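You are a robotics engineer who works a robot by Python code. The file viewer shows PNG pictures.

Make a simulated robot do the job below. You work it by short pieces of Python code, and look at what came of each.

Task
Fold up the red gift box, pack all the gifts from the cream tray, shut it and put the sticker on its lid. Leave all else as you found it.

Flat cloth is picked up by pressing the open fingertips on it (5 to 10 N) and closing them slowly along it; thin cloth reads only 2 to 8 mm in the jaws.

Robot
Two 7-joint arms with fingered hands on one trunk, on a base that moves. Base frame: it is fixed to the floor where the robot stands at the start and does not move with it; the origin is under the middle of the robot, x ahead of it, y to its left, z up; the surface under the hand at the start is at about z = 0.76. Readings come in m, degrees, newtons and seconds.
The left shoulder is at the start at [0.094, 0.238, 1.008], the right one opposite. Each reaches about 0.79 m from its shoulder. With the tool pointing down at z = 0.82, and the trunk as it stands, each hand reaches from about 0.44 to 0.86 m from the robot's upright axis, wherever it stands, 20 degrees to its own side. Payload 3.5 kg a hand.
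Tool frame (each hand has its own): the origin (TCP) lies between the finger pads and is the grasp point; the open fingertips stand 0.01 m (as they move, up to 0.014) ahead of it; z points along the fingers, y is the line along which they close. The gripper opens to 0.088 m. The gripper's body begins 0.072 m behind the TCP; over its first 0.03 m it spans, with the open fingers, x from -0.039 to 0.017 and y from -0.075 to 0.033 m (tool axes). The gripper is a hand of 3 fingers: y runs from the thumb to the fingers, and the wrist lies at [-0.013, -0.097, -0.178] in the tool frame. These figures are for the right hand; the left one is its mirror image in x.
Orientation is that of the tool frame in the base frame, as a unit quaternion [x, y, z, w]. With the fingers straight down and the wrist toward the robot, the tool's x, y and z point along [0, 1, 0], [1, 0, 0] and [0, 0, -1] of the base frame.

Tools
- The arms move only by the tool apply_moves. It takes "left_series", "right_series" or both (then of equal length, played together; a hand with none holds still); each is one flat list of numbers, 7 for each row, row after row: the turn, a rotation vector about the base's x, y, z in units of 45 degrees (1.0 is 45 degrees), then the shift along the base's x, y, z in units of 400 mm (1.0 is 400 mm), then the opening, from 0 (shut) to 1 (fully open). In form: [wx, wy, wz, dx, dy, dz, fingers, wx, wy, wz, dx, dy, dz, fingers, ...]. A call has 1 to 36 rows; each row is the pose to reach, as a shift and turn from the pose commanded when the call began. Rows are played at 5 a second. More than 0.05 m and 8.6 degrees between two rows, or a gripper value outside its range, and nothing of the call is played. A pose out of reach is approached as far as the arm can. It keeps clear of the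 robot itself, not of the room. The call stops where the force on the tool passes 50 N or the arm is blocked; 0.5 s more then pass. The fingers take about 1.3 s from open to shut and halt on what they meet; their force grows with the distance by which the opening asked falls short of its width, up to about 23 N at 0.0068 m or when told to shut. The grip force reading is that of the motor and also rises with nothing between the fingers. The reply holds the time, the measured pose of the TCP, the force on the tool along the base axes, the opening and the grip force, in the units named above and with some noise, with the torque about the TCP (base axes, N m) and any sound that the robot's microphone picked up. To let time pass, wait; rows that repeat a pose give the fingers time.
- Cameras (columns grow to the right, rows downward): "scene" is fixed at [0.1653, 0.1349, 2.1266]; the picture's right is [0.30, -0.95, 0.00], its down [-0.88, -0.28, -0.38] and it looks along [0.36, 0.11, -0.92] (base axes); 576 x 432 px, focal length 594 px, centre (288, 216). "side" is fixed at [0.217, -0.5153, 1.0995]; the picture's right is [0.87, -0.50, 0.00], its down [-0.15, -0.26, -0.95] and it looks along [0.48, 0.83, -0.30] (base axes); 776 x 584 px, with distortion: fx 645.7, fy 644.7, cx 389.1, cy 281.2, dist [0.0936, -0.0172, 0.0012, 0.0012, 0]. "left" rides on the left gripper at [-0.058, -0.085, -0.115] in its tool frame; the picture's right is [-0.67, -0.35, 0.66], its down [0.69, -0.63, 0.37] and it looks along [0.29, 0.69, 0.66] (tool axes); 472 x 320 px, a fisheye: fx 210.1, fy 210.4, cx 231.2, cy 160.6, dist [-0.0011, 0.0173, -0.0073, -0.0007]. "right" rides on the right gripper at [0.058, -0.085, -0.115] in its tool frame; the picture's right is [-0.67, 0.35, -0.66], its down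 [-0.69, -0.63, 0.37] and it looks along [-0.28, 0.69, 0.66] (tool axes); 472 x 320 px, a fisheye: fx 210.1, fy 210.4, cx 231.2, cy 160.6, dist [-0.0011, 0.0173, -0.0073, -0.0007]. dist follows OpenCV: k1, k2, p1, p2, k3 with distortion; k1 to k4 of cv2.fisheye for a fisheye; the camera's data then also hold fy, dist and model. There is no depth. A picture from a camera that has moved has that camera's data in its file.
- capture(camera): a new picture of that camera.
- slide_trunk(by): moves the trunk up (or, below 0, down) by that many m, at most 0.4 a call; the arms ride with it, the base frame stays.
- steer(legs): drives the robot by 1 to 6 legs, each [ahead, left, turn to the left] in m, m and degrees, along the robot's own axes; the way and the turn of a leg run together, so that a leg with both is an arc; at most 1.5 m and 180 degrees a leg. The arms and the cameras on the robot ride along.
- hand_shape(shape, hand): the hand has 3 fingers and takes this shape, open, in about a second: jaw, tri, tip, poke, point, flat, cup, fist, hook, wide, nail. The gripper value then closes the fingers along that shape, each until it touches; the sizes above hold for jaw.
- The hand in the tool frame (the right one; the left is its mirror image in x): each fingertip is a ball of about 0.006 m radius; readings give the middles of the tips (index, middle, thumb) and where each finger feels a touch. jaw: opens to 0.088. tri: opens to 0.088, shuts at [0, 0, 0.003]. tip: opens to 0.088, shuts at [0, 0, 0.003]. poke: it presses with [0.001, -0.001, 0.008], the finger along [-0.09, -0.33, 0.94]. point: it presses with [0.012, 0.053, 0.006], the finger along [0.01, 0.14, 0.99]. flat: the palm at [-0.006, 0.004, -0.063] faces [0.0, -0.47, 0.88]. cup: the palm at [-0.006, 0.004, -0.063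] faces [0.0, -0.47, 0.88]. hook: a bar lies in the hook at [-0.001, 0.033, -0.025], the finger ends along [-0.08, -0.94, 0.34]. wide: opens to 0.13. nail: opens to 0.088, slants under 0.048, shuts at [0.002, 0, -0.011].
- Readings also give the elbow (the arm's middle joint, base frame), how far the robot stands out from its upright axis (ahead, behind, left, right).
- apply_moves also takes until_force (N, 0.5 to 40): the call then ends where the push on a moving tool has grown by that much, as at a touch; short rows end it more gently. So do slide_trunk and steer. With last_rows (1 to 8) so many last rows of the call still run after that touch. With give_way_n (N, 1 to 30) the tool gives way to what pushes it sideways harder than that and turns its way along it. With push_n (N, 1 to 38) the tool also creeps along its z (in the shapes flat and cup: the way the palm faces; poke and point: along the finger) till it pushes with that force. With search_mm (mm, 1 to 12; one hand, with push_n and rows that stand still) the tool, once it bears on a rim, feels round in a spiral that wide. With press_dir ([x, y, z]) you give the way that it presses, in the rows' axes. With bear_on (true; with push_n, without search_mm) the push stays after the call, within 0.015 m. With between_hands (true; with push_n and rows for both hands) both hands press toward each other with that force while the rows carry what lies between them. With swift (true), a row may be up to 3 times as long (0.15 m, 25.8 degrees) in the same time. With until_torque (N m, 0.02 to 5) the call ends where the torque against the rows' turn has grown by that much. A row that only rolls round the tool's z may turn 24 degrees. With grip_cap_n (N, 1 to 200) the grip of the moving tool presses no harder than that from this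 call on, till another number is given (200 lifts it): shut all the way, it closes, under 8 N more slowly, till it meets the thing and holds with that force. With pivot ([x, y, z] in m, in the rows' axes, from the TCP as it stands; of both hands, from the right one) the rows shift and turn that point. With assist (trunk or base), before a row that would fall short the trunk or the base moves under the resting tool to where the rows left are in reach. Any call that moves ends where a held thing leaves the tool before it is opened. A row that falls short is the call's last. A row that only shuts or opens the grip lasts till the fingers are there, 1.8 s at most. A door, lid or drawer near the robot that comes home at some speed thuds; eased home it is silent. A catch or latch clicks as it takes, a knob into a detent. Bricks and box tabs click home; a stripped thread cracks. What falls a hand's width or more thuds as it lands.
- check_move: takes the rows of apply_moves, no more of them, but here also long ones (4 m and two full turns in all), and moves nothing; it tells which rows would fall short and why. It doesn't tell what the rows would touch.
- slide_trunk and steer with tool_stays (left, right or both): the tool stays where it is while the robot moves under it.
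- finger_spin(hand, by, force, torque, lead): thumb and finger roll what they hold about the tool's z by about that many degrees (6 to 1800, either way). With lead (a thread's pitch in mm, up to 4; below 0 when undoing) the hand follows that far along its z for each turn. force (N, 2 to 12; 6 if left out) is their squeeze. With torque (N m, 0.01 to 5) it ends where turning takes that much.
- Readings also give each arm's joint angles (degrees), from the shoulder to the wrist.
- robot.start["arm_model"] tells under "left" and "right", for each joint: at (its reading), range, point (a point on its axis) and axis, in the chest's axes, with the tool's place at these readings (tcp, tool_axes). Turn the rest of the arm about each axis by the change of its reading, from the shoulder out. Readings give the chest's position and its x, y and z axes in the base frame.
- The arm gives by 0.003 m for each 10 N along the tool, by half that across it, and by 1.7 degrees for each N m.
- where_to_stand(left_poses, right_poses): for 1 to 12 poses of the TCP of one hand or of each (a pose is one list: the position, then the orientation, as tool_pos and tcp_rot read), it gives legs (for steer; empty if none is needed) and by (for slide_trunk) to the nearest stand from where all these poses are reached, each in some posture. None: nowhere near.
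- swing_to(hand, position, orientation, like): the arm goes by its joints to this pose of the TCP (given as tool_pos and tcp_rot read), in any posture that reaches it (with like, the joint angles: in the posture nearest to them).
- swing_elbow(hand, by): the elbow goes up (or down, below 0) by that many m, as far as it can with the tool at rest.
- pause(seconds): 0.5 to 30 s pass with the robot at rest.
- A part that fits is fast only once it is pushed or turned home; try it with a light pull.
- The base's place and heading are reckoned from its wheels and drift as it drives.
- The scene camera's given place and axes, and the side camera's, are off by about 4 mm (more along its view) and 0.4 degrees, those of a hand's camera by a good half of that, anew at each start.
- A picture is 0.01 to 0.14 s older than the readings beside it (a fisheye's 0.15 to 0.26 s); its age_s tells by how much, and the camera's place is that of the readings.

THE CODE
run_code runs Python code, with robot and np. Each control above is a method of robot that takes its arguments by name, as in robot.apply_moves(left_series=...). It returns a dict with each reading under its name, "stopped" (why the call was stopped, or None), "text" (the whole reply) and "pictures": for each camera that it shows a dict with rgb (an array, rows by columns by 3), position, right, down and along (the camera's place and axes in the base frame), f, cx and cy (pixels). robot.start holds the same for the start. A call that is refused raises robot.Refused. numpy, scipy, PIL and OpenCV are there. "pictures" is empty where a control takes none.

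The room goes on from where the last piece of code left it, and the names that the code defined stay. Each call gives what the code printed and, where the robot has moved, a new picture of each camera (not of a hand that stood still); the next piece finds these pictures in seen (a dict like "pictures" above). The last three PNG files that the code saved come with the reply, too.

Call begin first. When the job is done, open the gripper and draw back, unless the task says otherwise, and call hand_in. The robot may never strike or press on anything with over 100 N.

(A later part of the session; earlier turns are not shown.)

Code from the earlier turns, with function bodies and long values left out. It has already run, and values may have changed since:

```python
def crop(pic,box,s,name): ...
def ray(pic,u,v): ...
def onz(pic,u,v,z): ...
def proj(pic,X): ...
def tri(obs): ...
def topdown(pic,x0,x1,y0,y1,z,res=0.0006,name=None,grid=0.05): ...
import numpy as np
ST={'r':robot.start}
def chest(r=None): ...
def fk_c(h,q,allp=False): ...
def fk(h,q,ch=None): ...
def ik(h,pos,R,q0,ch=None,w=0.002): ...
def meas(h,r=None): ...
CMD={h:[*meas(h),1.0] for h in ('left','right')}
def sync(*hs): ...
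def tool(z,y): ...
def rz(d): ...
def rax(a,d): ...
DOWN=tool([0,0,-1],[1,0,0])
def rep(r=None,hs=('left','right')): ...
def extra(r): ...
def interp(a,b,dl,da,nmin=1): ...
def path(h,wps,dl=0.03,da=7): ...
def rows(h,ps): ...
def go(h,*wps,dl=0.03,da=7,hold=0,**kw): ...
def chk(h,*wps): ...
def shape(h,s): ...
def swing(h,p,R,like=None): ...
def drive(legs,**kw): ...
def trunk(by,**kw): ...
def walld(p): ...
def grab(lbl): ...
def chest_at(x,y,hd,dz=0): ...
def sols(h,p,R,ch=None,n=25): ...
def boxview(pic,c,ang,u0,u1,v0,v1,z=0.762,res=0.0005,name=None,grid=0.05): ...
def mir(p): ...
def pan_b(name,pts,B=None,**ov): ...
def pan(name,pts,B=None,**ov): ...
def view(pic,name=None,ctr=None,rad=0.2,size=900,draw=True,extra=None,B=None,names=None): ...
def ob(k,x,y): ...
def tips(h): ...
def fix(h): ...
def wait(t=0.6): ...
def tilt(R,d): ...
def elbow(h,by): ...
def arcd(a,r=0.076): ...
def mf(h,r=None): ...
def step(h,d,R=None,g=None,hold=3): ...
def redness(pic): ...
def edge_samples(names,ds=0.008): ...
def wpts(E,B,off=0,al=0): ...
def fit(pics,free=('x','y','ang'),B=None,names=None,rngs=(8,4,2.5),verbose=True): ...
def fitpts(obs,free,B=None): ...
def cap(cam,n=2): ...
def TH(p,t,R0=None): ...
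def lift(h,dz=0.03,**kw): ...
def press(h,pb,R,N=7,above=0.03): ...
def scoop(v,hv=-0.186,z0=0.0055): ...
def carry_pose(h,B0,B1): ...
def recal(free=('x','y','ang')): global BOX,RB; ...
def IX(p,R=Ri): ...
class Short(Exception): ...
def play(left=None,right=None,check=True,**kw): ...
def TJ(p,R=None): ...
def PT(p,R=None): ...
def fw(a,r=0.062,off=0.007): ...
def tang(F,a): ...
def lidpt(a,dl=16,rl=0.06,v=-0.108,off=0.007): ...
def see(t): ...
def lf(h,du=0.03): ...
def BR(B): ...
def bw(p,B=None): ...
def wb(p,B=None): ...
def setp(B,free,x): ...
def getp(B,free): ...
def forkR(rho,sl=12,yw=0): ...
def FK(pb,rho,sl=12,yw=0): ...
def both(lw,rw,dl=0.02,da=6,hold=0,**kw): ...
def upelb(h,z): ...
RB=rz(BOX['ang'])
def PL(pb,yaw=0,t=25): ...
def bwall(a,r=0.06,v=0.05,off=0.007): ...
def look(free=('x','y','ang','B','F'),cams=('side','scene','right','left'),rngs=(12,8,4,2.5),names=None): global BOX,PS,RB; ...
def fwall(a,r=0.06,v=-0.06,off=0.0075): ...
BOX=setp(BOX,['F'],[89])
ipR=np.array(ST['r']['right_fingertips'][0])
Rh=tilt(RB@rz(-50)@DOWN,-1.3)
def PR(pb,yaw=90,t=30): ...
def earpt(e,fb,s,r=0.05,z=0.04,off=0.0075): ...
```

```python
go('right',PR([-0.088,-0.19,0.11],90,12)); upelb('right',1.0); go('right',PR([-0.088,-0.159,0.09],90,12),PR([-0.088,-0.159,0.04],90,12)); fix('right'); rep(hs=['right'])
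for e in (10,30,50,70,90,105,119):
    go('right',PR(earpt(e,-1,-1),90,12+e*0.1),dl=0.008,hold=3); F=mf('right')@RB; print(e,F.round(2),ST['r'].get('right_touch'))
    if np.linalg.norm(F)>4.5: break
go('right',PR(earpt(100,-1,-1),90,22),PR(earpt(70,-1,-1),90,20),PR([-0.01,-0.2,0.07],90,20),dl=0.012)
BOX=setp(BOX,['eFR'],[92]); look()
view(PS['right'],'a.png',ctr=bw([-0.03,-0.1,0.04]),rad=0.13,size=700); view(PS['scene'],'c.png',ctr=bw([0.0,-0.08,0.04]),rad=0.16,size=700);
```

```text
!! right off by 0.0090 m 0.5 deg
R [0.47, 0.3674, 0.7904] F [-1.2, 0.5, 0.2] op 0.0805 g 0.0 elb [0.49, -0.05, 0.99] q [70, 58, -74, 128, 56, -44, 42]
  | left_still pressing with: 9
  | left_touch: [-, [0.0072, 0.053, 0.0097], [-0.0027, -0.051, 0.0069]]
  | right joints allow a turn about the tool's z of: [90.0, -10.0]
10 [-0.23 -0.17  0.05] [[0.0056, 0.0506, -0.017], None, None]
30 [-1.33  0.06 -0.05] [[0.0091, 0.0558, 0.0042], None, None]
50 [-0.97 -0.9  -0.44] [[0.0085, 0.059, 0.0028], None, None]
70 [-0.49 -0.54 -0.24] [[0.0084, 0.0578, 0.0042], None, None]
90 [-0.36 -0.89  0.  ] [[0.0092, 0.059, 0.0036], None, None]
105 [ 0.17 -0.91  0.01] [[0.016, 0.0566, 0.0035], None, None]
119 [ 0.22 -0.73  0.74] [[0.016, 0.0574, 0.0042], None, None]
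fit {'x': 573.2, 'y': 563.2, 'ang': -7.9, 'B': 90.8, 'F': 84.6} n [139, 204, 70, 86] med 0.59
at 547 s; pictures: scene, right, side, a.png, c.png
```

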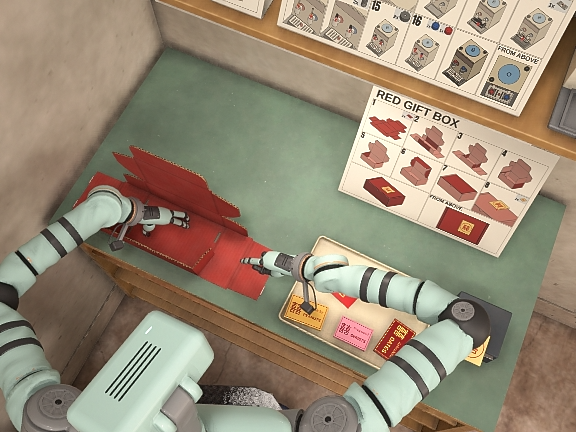

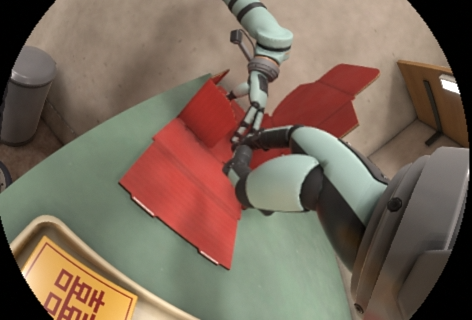

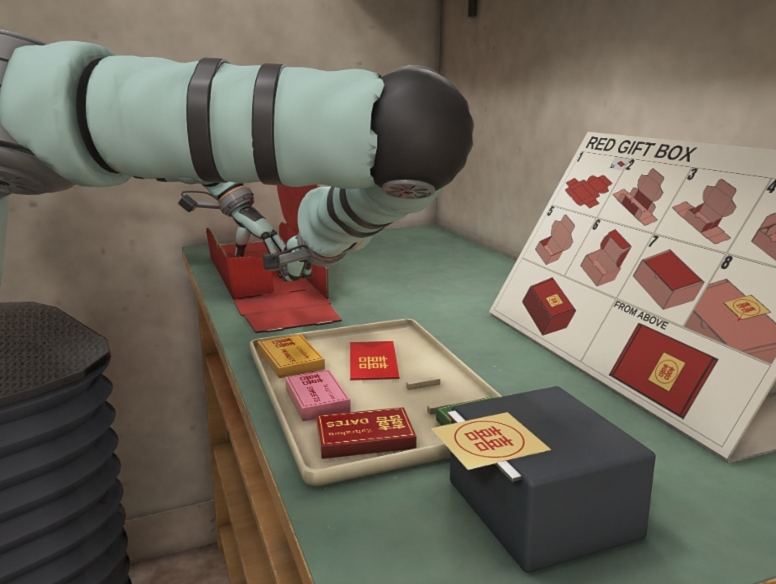

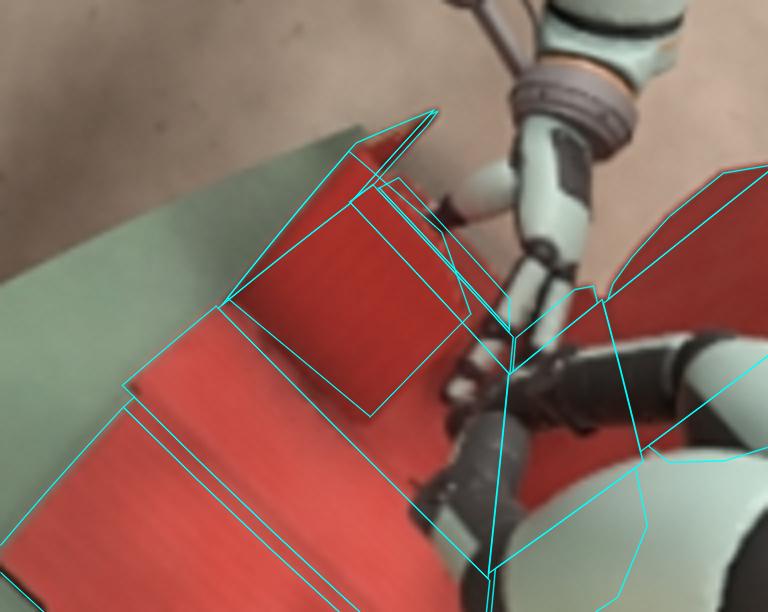

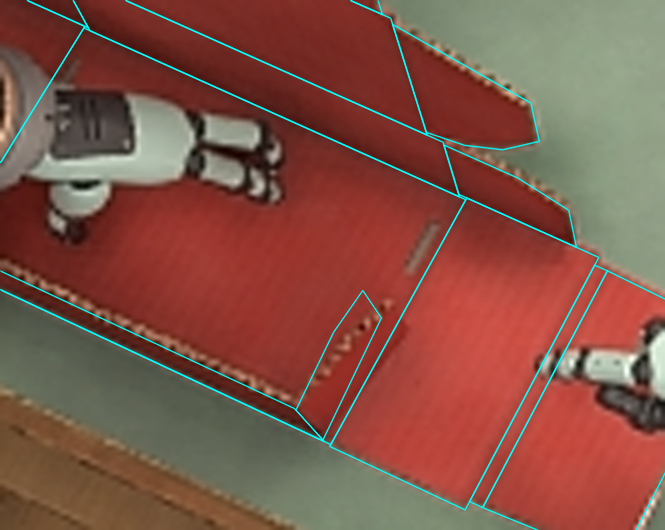

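```python
b=fitpts([('eFR',(-.125,-.1705),ob('c',391,303)),('eFR',(-.073,-.1705),ob('c',406,331)),('F',(-.1425,-.1055),ob('c',299,402)),('eFR',(-.073,-.1705),ob('a',371,425))],('F','eFR'))
go('right',PR(earpt(75,-1,-1),90,22),dl=0.015)
for e in (100,118,131):
    go('right',PR(earpt(e,-1,-1),90,24),dl=0.008,hold=3); F=mf('right')@RB; print(e,F.round(2),ST['r'].get('right_touch'),wb(tips('right')[0]).round(4))
go('right',PR(earpt(100,-1,-1),90,22),PR(earpt(70,-1,-1),90,20),PR([0.0,-0.205,0.05],90,25),dl=0.012)
go('right',PR([0.088,-0.205,0.04],90,32)); upelb('right',1.0); go('right',PR([0.086,-0.159,0.04],90,32),dl=0.012); fix('right'); rep(hs=['right'])
for e in (10,30,50,70,90,105,118,130):
    go('right',PR(earpt(e,1,-1,z=0.035),90,32),dl=0.008,hold=3); F=mf('right')@RB; print(e,F.round(2),ST['r'].get('right_touch'),wb(tips('right')[0]).round(4))
    if np.linalg.norm(F)>4.5: break
go('right',PR(earpt(100,1,-1,z=0.035),90,32),PR(earpt(75,1,-1,z=0.035),90,32),PR([0.0,-0.22,0.07],90,20),dl=0.012)
BOX=setp(BOX,['eBR','eFR','F'],[92,92,88]); look(('x','y','ang','B'))
view(PS['right'],'a.png',ctr=bw([0,-0.1,0.04]),rad=0.13,size=700); view(PS['scene'],'c.png',ctr=bw([0.0,-0.08,0.04]),rad=0.14,size=800,draw=False);view(PS['scene'],'b.png',ctr=bw([0.0,-0.08,0.04]),rad=0.14,size=800);
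```

```text
fitpts {'F': 84.0, 'eFR': 80.8} res [-1.3  0.1 -0.6 -0.3 -1.2  1.5 -2.1  0.8]
100 [ 0.31 -0.49 -0.17] [[0.0088, 0.058, 0.0041], None, None] [-0.0188 -0.1076  0.0387]
118 [ 0.21 -0.49  0.11] [[0.0148, 0.0571, 0.0047], None, None] [-0.0208 -0.0908  0.0396]
131 [ 0.41 -1.1   0.15] [[0.015, 0.0568, 0.004], None, None] [-0.0251 -0.0808  0.0385]
R [0.6421, 0.3493, 0.7746] F [0.7, -0.7, -0.6] op 0.0001 g 0.2 elb [0.52, -0.01, 1.07] q [92, 57, -112, 90, 49, 30, 20]
  | left_still pressing with: 9
  | left_touch: [-, [0.0072, 0.0534, 0.0104], [-0.0031, -0.051, 0.0068]]
  | right joints allow a turn about the tool's z of: [10.0, -250.0]
10 [ 0.31 -0.11  0.4 ] [[0.0159, 0.0532, -0.0002], None, None] [ 0.068  -0.1574  0.0367]
30 [ 1.14 -0.49 -0.21] [[0.0146, 0.0568, 0.0045], None, None] [ 0.0536 -0.1531  0.0371]
50 [ 0.87 -0.33 -0.05] [[0.015, 0.0557, 0.0042], None, None] [ 0.0363 -0.1434  0.0394]
70 [ 1.08 -1.38 -0.19] [[0.0153, 0.0574, 0.0057], None, None] [ 0.0256 -0.13    0.0358]
90 [ 0.1  -0.68  0.09] [[0.0092, 0.0583, 0.0038], None, None] [ 0.0192 -0.1126  0.0388]
105 [-0.19 -0.98 -0.24] [[0.0086, 0.0592, 0.0042], None, None] [ 0.0186 -0.0989  0.037 ]
118 [-0.47 -0.93  0.42] [[0.0083, 0.0566, 0.0057], None, None] [ 0.0192 -0.0888  0.0355]
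130 [-0.55 -1.07  0.03] [[0.0085, 0.0572, 0.0044], None, None] [ 0.0263 -0.0784  0.0386]
fit {'x': 573.4, 'y': 563.0, 'ang': -8.0, 'B': 85.5} n [147, 214, 63, 72] med 0.58
at 580 s; pictures: scene, right, side, a.png, c.png, b.png
```

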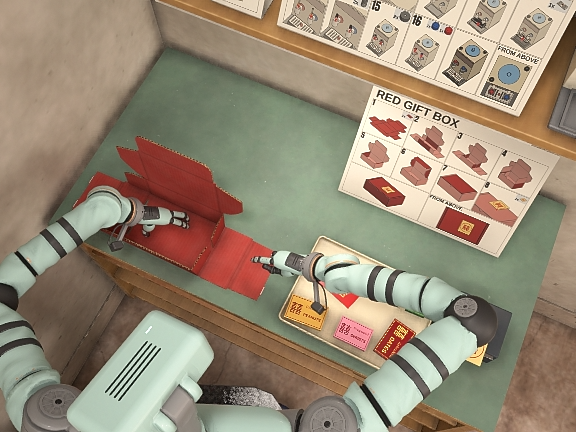

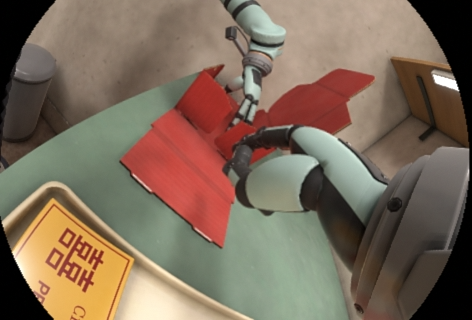

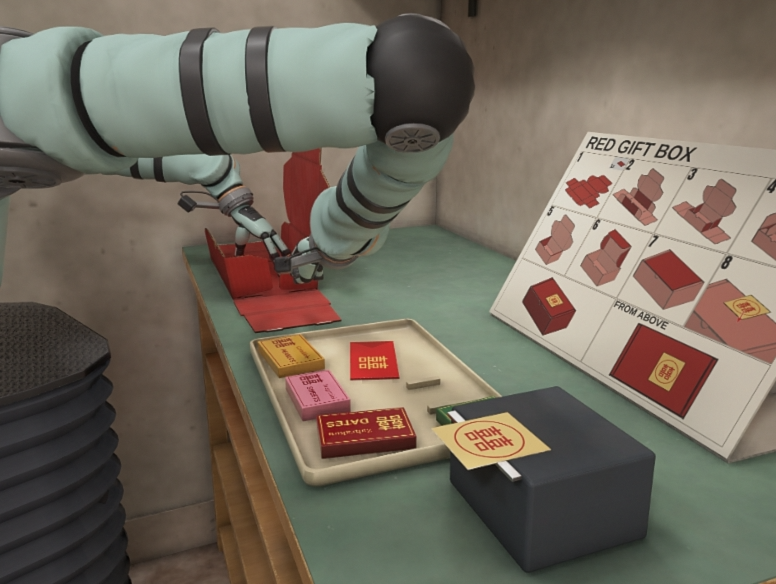

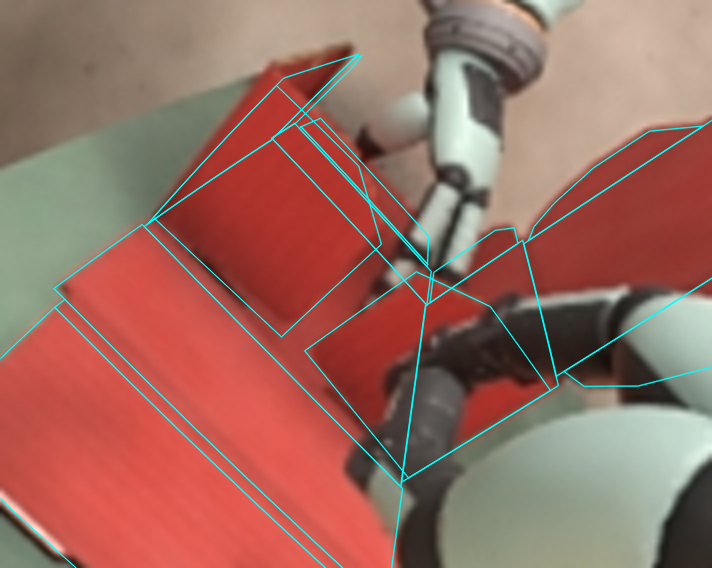

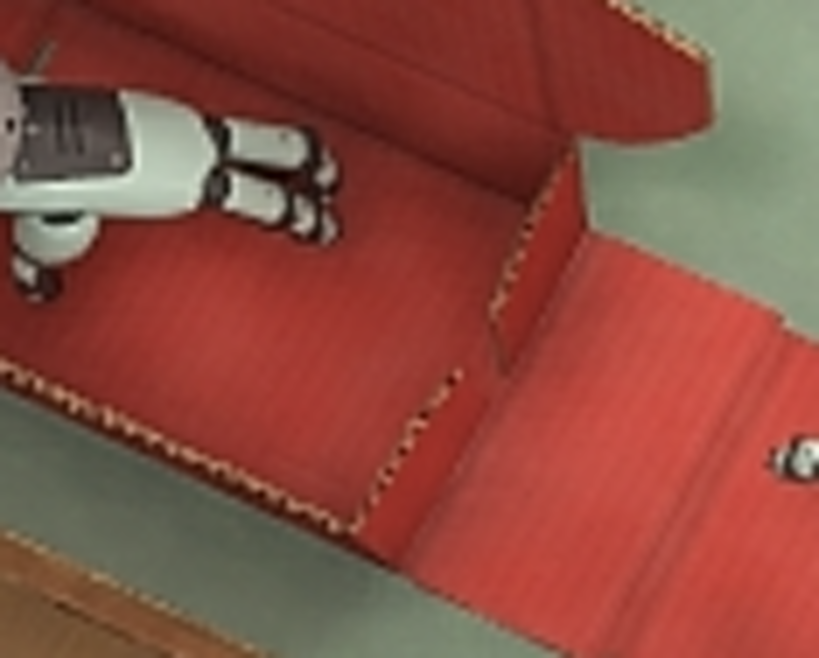

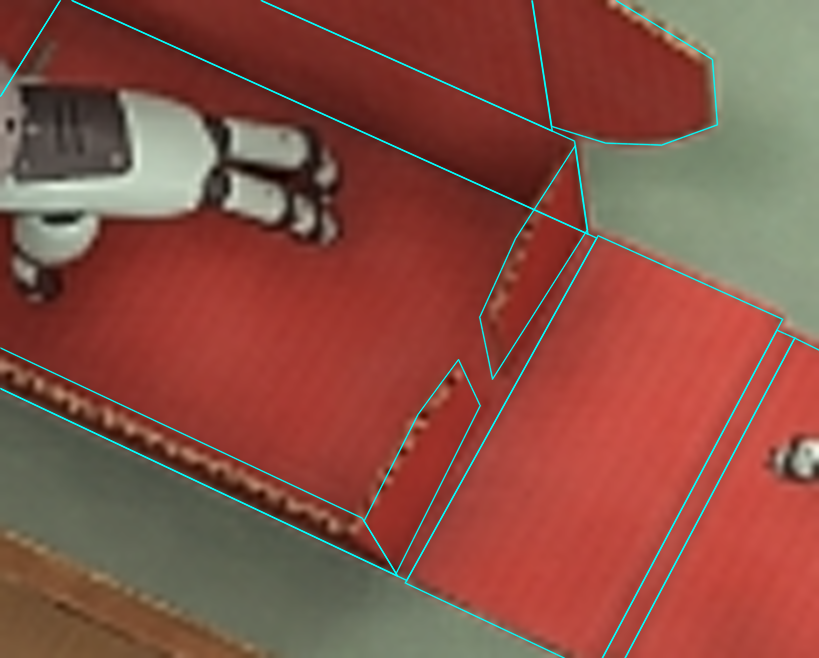

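```python
BOX=setp(BOX,['eBR','eFR','F'],[89,89,84])
lift('left',0.11); Rg=tilt(RB@DOWN,0)
go('left',(bw([-0.075,0.025,0.12]),Rg,0.4)); fix('left')
go('left',(bw([-0.074,0.025,0.047]),),dl=0.015); go('left',(None,None,0.0),hold=3); rep(hs=['left'])
go('right',PR([-0.02,-0.31,0.10],90,5)); shape('right','flat'); wait(); fl=np.array(ST['r']['right_fingertips']); print(fl); mR=fl[1]
def FR(pb,t=8,yaw=90): R=tilt(RB@rz(yaw)@DOWN,-t); return (bw(pb)-R@mR,R)
go('right',FR([-0.038,-0.28,0.05],6)); upelb('right',1.0); fix('right')
go('right',FR([-0.038,-0.278,0.0075],6),dl=0.012,hold=2); rep(hs=['right']); print(wb(tips('right')).round(4))
sync('left'); pL0,RL_0,_=CMD['left']; hinge=bw([0.0695,0,0]); ax=RB@[0,1,0]
def tip(t): D=rax(ax,t); return (hinge+D@(pL0-hinge),D@RL_0,0.0)
play(left=[tip(t) for t in (2,4,6,8,10,10,10)]); print(mf('left'))
pr_=cap('right'); view(pr_,'a.png',ctr=bw([-0.03,-0.24,0.01]),rad=0.12,size=700,draw=False);
```

```text
L [0.5008, 0.6001, 0.8092] F [-0.2, -0.3, -1.0] op 0.0 g 23.0 elb [0.2, 0.82, 1.05] q [70, 76, -67, 124, 67, -63, 71]
  | left_mean force: [0.14, -0.16, 0.01]
  | left_touch: [[-0.0053, -0.0009, 0.004], [0.0106, -0.0009, 0.0027], [-0.0003, -0.0042, 0.0011]]
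  | right_mean force: [0.05, 0.06, 0.1]
  | left joints allow a turn about the tool's z of: [150.0, -70.0]
[[ 0.01    0.0808 -0.0208]
 [-0.0082  0.0895 -0.016 ]
 [ 0.0343  0.048  -0.039 ]]
R [0.4751, 0.2074, 0.7406] F [-0.7, -0.2, -0.3] op 0.0001 g 0.0 elb [0.43, -0.14, 1.08] q [76, 84, -99, 132, 53, -17, 23]
  | left_mean force: [0.23, 0.22, 0.67]
  | left_touch: [[-0.0039, -0.0019, 0.0027], [0.0099, -0.0022, 0.0039], [0.0015, -0.0037, 0.002]]
  | right_mean force: [0.5, -0.28, -0.05]
  | right joints allow a turn about the tool's z of: [130.0, 0.0]
[[-0.0582 -0.2867  0.0076]
 [-0.0394 -0.279   0.0058]
 [-0.0821 -0.3224  0.0235]]
[ 0.01 -0.2   0.19]
at 598 s; pictures: scene, right, left, side, a.png
```

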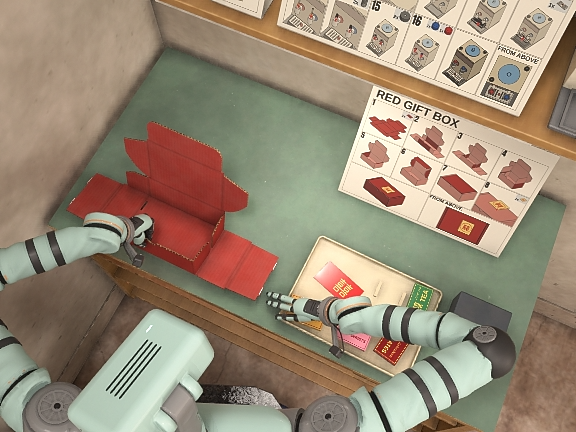

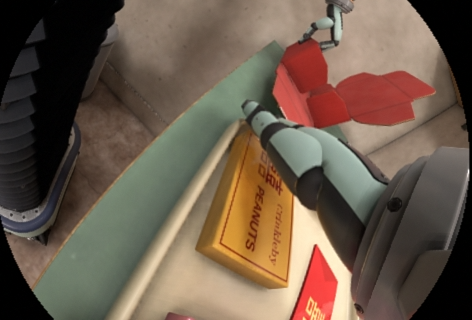

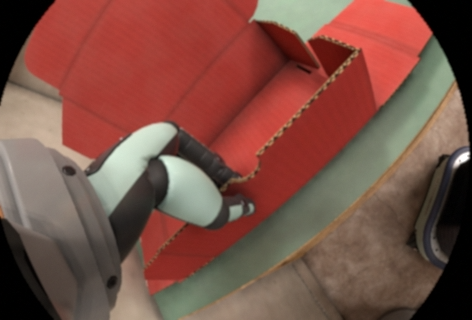

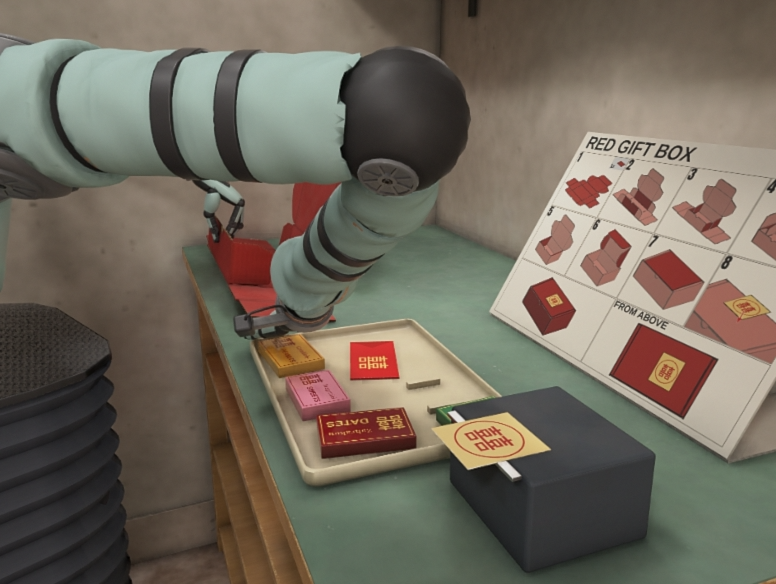

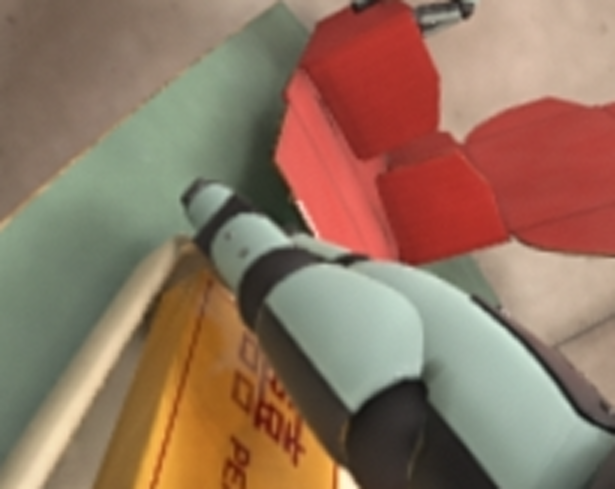

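```python
r=go('right',FR([-0.038,-0.235,0.0095],6),dl=0.004,until_force=2.5); rep(hs=['right']); print(wb(tips('right')).round(4))
play(left=[tip(t) for t in (8,6,4,2,0,0)]); 
go('left',(bw([-0.0695,0.025,0.047]),),dl=0.002)
r=go('left',(None,),hold=7,push_n=8,press_dir=[0,0,-1],bear_on=True); print(mf('left'),mf('right'),ST['r'].get('right_touch'))
BOX=setp(BOX,['sR','rR+iR','F'],[10,3,89]); look(('x','y','ang','B'),rngs=(8,4,2.5))
view(PS['right'],'a.png',ctr=bw([-0.03,-0.2,0.03]),rad=0.14,size=700); view(PS['scene'],'b.png',ctr=bw([0.0,-0.08,0.04]),rad=0.22,size=800);
```

```text
STOPPED: stopped in row 8 (right hand): the force on the tool changed by as much as was asked; the commanded pose now lies on the row's line, as far along as the tool got
R [0.4787, 0.2314, 0.7431] F [-0.5, -2.2, -1.2] op 0.0001 g 0.2 elb [0.45, -0.13, 1.06] q [76, 80, -95, 131, 52, -21, 28]
  | left_touch: [[-0.0041, 0.0002, 0.0028], [0.0101, -0.0022, 0.0034], [-0.0001, -0.0043, 0.002]]
  | right_touch: [-, [-0.0104, 0.0855, -0.0303], -]
  | right joints allow a turn about the tool's z of: [100.0, 0.0]
  | stopped in row 8 (right hand): the force on the tool changed by as much as was asked; the commanded pose now lies on the row's line, as far along as the tool got
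[[-0.058  -0.2625  0.0103]
 [-0.0388 -0.2551  0.0076]
 [-0.0819 -0.2982  0.0261]]
[-1.01  2.14  7.09] [ 0.04 -0.54  0.05] [None, [-0.0089, 0.0859, -0.0291], None]
fit {'x': 569.4, 'y': 564.6, 'ang': -8.4, 'B': 84.0} n [107, 212, 113, 121] med 0.61
at 605 s; pictures: scene, right, left, side, a.png, b.png
```

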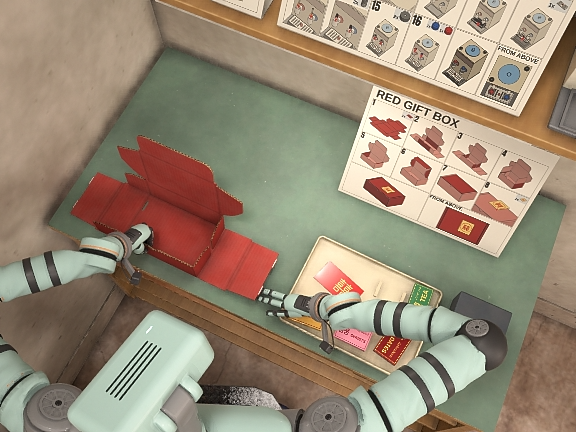

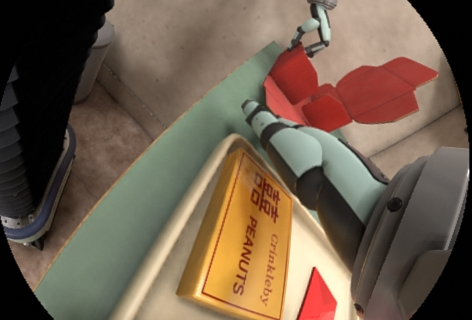

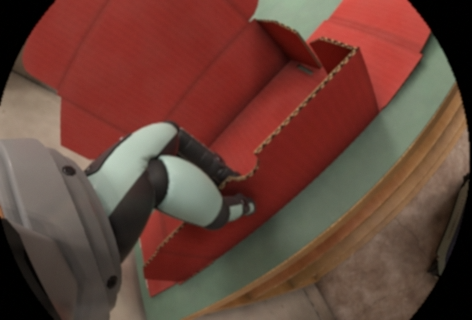

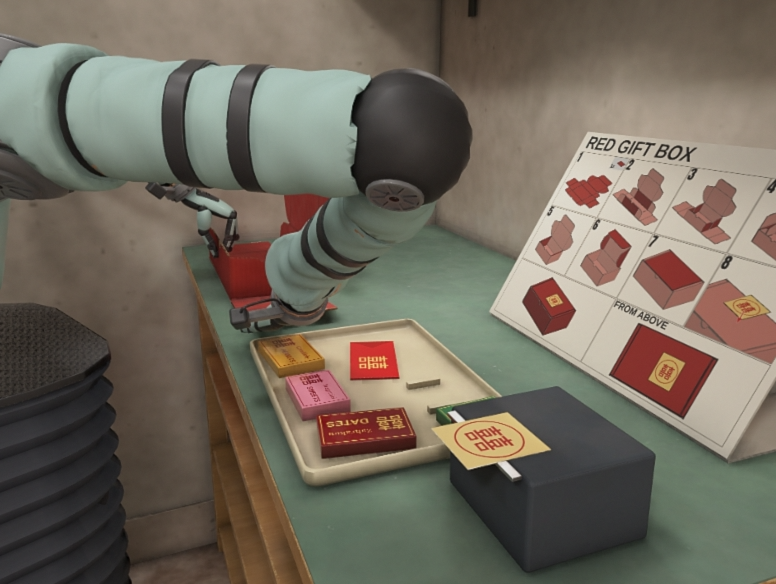

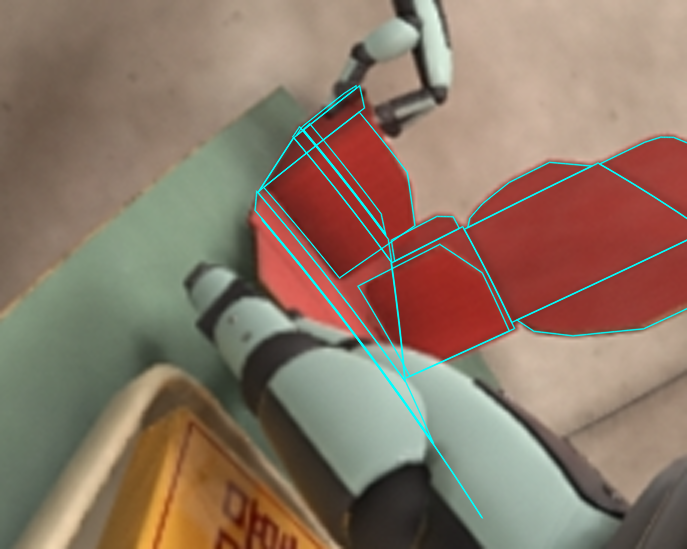

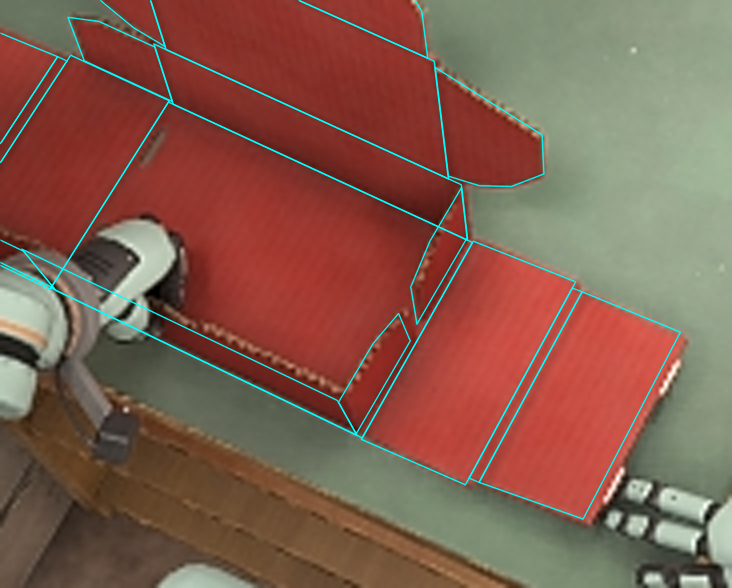

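```python
print(wb(meas('left')[0]))
p=wb(meas('left')[0]); go('left',(bw([-0.0705,p[1],p[2]+0.001]),),dl=0.002); r=go('left',(None,),hold=6,push_n=8,press_dir=[0,0,-1],bear_on=True); print(wb(meas('left')[0]),mf('left'))
def sidept(th_,de,al,off,u,s=-1):
    t=np.radians(th_); m=np.radians(th_+de/2); f=np.radians(th_+de)
    d=lambda a:np.array([np.cos(a),np.sin(a)]); n=np.array([np.sin(f),-np.cos(f)])
    q=0.073*d(t)+0.007*d(m)+(0.075+al)*d(f)+off*n
    return np.array([u,s*(0.109+q[0]),q[1]])
print(wb(tips('right')[1]),sidept(5.5,5,-0.0065,0.0125,-0.039))
sync('right')
for th_,de,al,off,u,t in [(10,9,-.008,.0115,-.037,6),(16,15,-.010,.010,-.037,6),(24,22,-.014,.008,-.037,6),(35,27,-.02,.008,-.033,6),(48,27,-.025,.008,-.027,6),(62,26,-.026,.008,-.02,4),(76,26,-.026,.008,-.02,2),(88,26,-.026,.008,-.02,0)]:
    go('right',FR(sidept(th_,de,al,off,u),t),dl=0.007,hold=3); F=mf('right')@RB; print(th_,F.round(2),ST['r'].get('right_touch'),(mf('left')@RB).round(1))
    if np.linalg.norm(F)>5: break
BOX=setp(BOX,['sR','rR+iR','F'],[th_,de/2,89]); look(('x','y','ang','B'),rngs=(8,4,2.5))
view(PS['left'],'a.png',ctr=bw([-0.0,-0.1,0.07]),rad=0.14,size=700); view(PS['scene'],'b.png',ctr=bw([0.0,-0.08,0.04]),rad=0.2,size=800);
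```

```text
[-0.06774747  0.02423065  0.048     ]
[-0.0684473   0.02281282  0.0471    ] [0.39 2.   7.64]
[-0.03312647 -0.25693865  0.00630357] [-0.039     -0.2582267  0.0081634]
10 [ 0.19 -0.02 -0.21] [None, [-0.009, 0.0874, -0.0261], None] [0.6 1.5 8.3]
16 [-0.3  -0.25 -0.29] [None, [-0.009, 0.0875, -0.0258], None] [0.4 1.3 8. ]
24 [-0.05 -0.58 -0.75] [None, [-0.0088, 0.0855, -0.0303], None] [0.3 1.4 8. ]
35 [-0.37 -0.84 -0.54] [None, [-0.0089, 0.0937, -0.0201], None] [0.3 1.1 8. ]
48 [-0.01 -1.07 -0.25] [None, [-0.0059, 0.0949, -0.016], None] [0.4 1.1 7.6]
62 [-0.34 -0.72  0.02] [None, [-0.0064, 0.0953, -0.016], None] [0.2 0.7 7.8]
76 [ 0.05 -0.61 -0.11] [None, [-0.006, 0.0975, -0.0173], None] [0.2 1.  7.9]
88 [ 0.01 -0.89  0.18] [None, [-0.0056, 0.0932, -0.0126], None] [-0.   0.5  8. ]
fit {'x': 570.0, 'y': 564.0, 'ang': -8.3, 'B': 84.2} n [150, 218, 163, 105] med 0.43
at 623 s; pictures: scene, right, side, a.png, b.png
```

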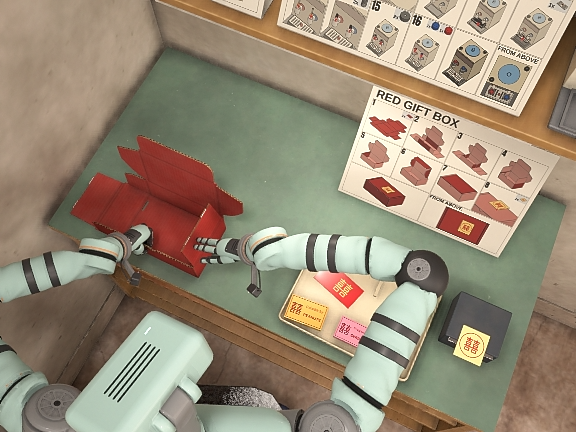

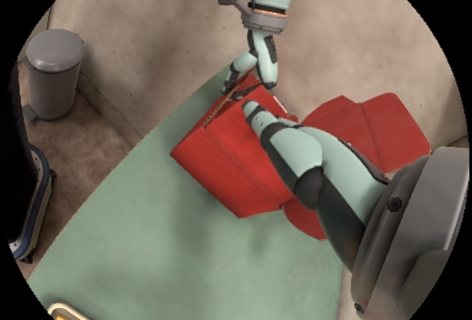

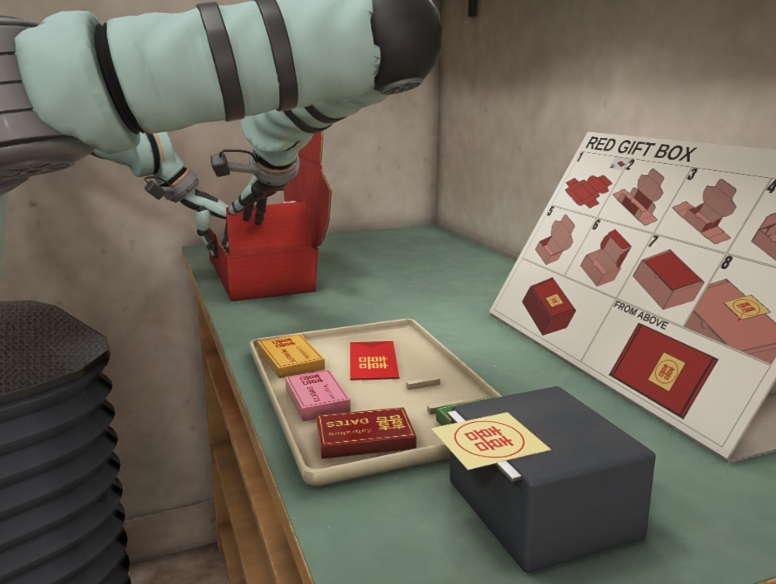

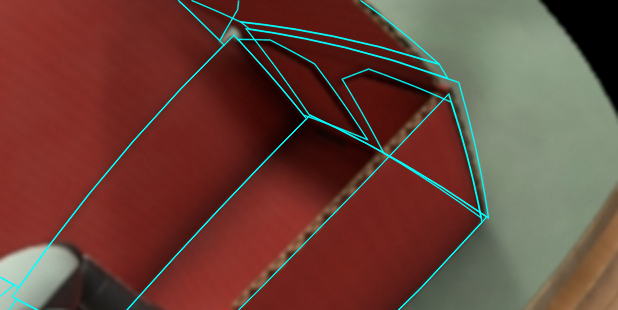

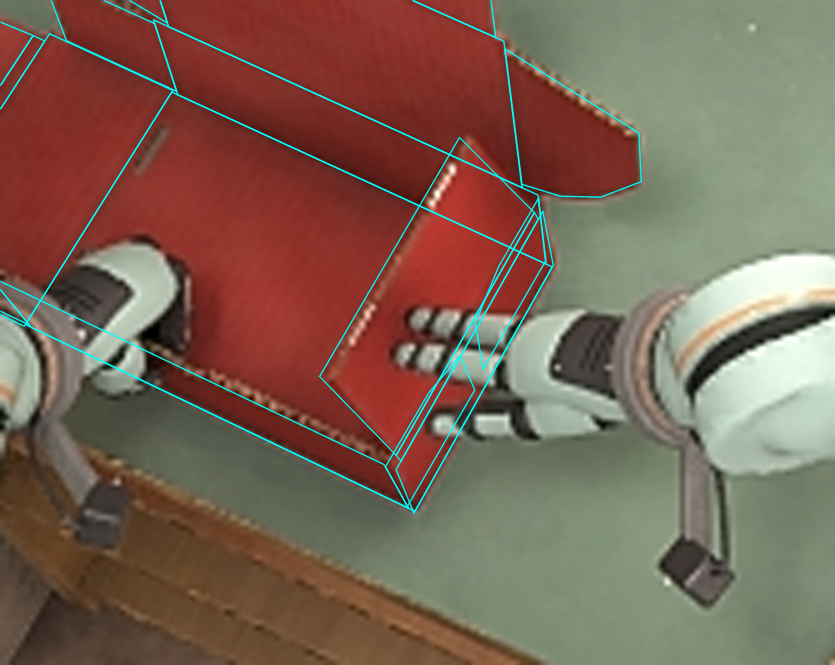

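```python
view(cap('left',4),'a.png',ctr=bw([-0.06,-0.1,0.06]),rad=0.06,size=800,draw=False)
view(cap('side',4),'b.png',ctr=bw([-0.0,-0.1,0.07]),rad=0.12,size=900,draw=False)
view(cap('right',4),'c.png',ctr=bw([-0.06,-0.1,0.06]),rad=0.07,size=800,draw=False);
```

```text
at 623 s; pictures: a.png, b.png, c.png
```

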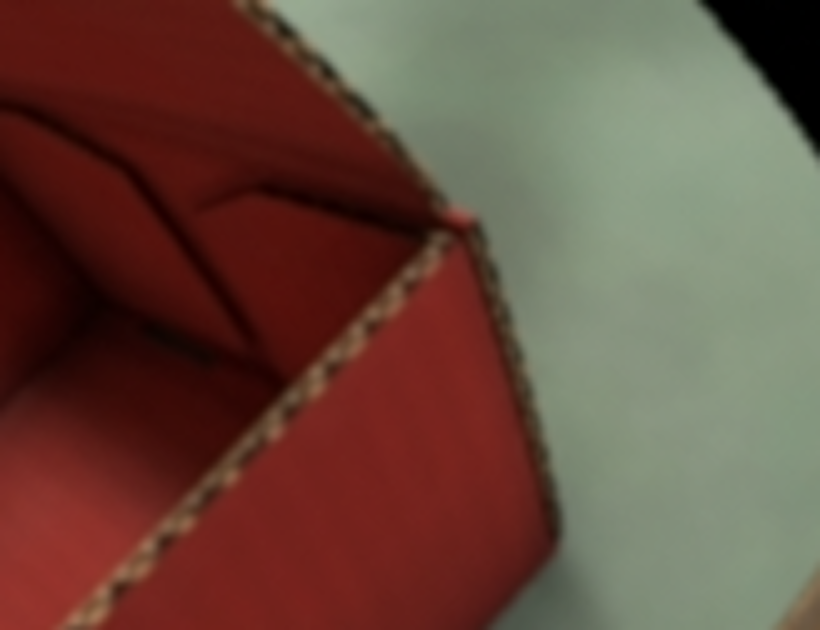

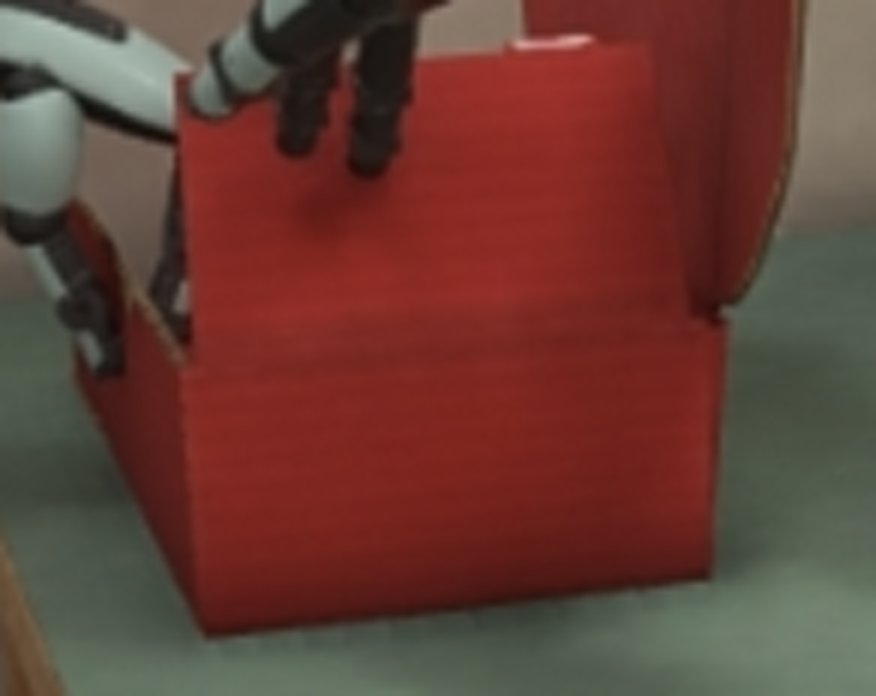

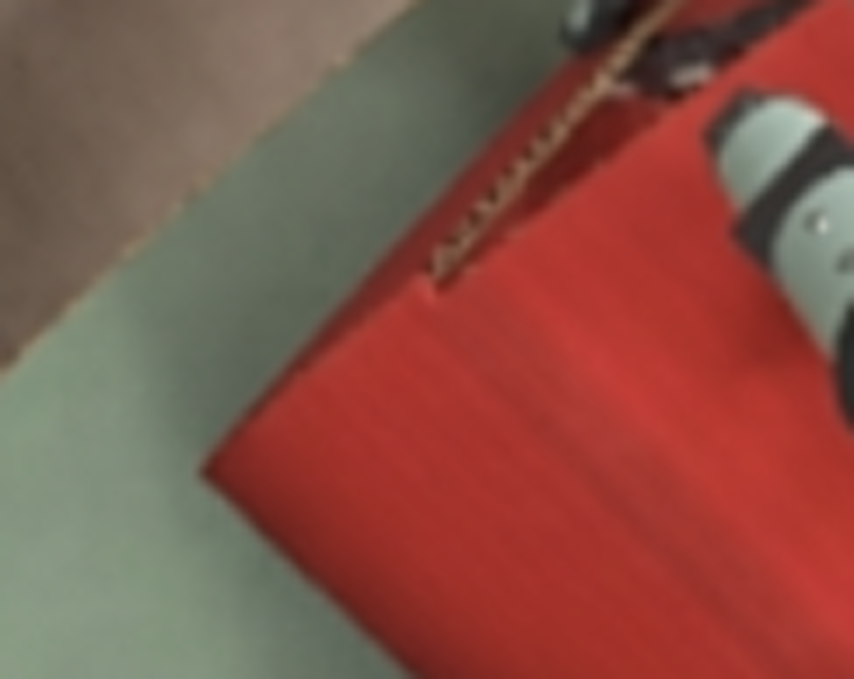

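```python
sync('left'); go('left',(CMD['left'][0]+RB@[-0.0012,0,-0.0015],)); r=go('left',(None,),hold=4,push_n=8,press_dir=[0,0,-1],bear_on=True)
for th_,de,al,off,u,t in [(90,40,-.024,.008,-.012,-3),(90,55,-.022,.008,-.005,-7),(90,70,-.022,.008,0,-11),(90,85,-.022,.0075,0,-15),(90,100,-.022,.007,0,-19)]:
    go('right',FR(sidept(th_,de,al,off,u),t),dl=0.007,hold=3); F=mf('right')@RB; print(de,F.round(2),ST['r'].get('right_touch'),(mf('left')@RB).round(1))
    if np.linalg.norm(F)>5: break
BOX=setp(BOX,['sR','rR+iR','F'],[th_,de/2,89])
view(cap('left',3),'a.png',ctr=bw([-0.02,-0.08,0.06]),rad=0.1,size=800,draw=False)
view(cap('side',3),'b.png',ctr=bw([-0.0,-0.1,0.07]),rad=0.12,size=800,draw=False)
view(cap('right',3),'c.png',ctr=bw([-0.02,-0.08,0.06]),rad=0.1,size=800,draw=False);
```

```text
40 [-0.58 -1.8   1.12] [None, [-0.0068, 0.0924, -0.0126], None] [0.  0.3 7.7]
55 [-0.26 -1.45  1.33] [None, [-0.0072, 0.0955, -0.0171], None] [0.3 0.4 7.6]
70 [-0.67  0.08  2.15] [None, [-0.0087, 0.0904, -0.0108], None] [ 0.3 -0.3  7.6]
85 [-0.06 -0.62  1.61] [None, [-0.0097, 0.0917, -0.0137], None] [ 0.2 -0.1  7.7]
100 [0.02 0.79 1.7 ] [None, [-0.0092, 0.0899, -0.0119], None] [ 0.5 -0.4  7.7]
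at 632 s; pictures: scene, right, side, a.png, b.png, c.png
```

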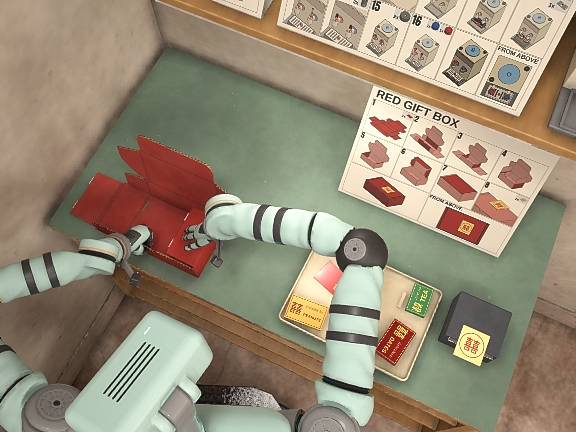

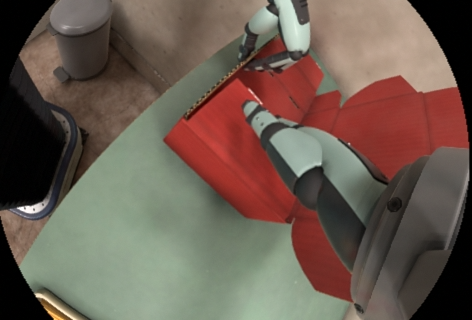

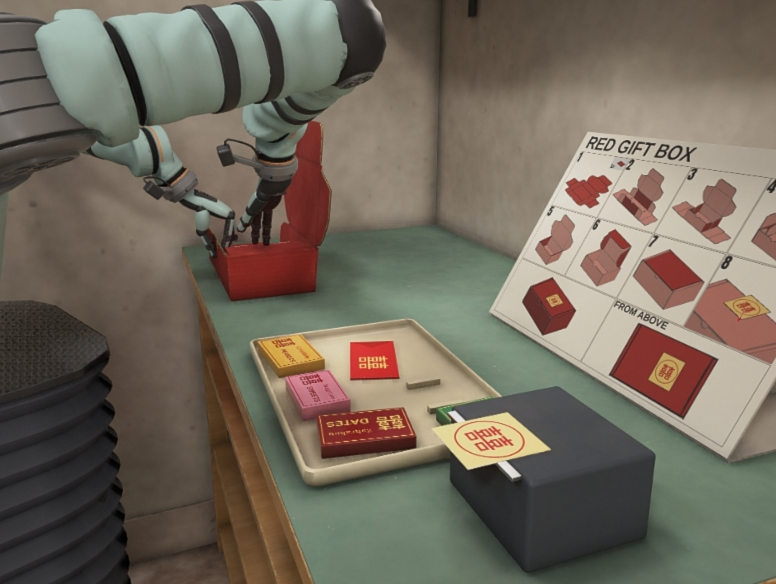

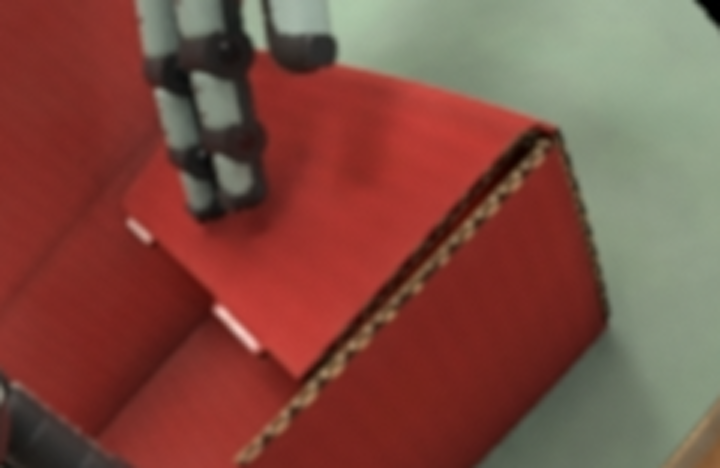

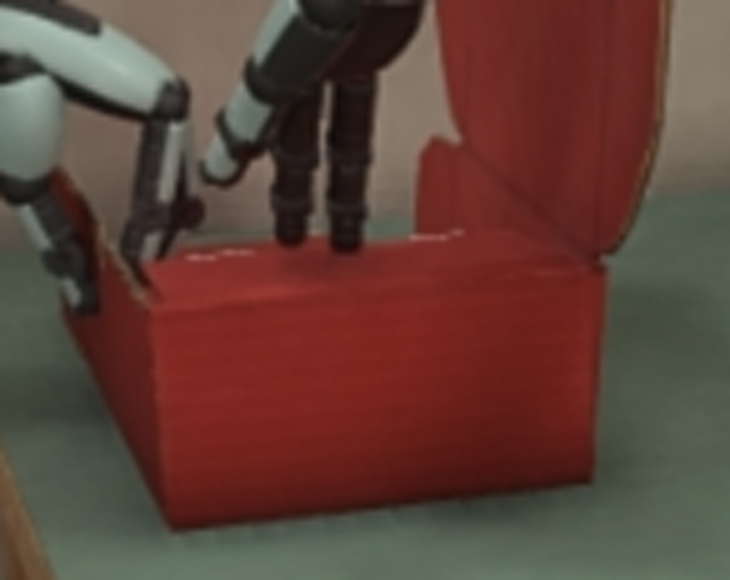

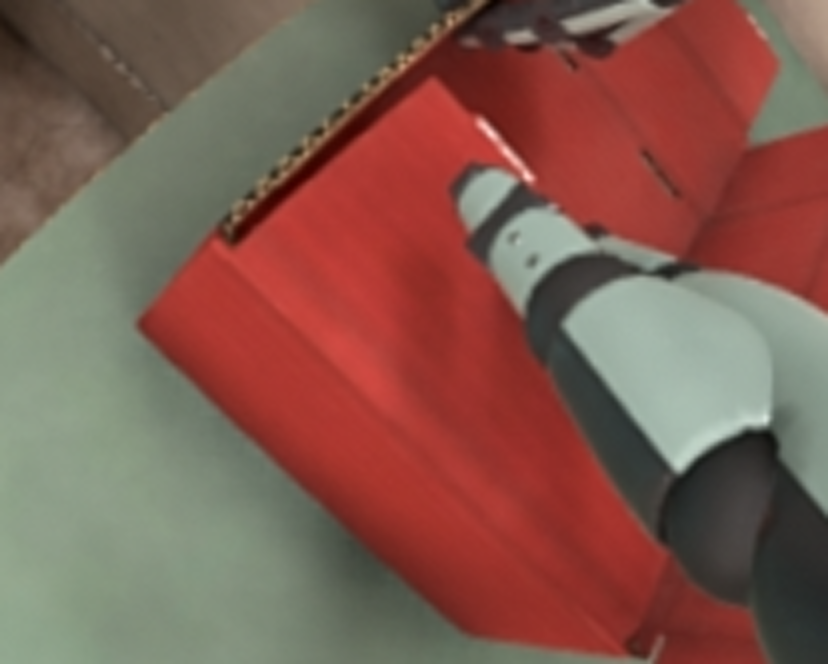

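```python
go('right',*[FR(sidept(a,b,-.022,o,0),t) for a,b,o,t in [(90,75,.008,-12),(88,50,.008,-5),(70,40,.01,0),(55,30,.02,0)]],dl=0.012); print(mf('right'),ST['r'].get('right_touch'))
go('right',(bw([0,-0.25,0.14]),RB@rz(90)@DOWN)); shape('right','jaw'); go('right',(None,None,0.72),hold=2); print(ST['r']['right_fingertips'])
BOX=setp(BOX,['sR','rR+iR'],[68,25]); look(('x','y','ang','sR','rR+iR'),rngs=(14,8,4,2.5))
view(PS['left'],'a.png',ctr=bw([-0.0,-0.1,0.07]),rad=0.14,size=700); view(PS['scene'],'b.png',ctr=bw([0.0,-0.08,0.04]),rad=0.2,size=800); view(PS['right'],'c.png',ctr=bw([0.0,-0.1,0.07]),rad=0.14,size=700);
```

```text
[-0.3  0.  -1. ] None
[[0.0054, 0.0373, 0.0038], [-0.009, 0.0375, 0.0031], [0.0001, -0.038, 0.0016]]
fit {'x': 570.1, 'y': 564.5, 'ang': -8.4, 'sR': 65.1, 'rR+iR': 19.2} n [141, 224, 120, 118] med 0.39
at 638 s; pictures: scene, right, side, a.png, b.png, c.png
```

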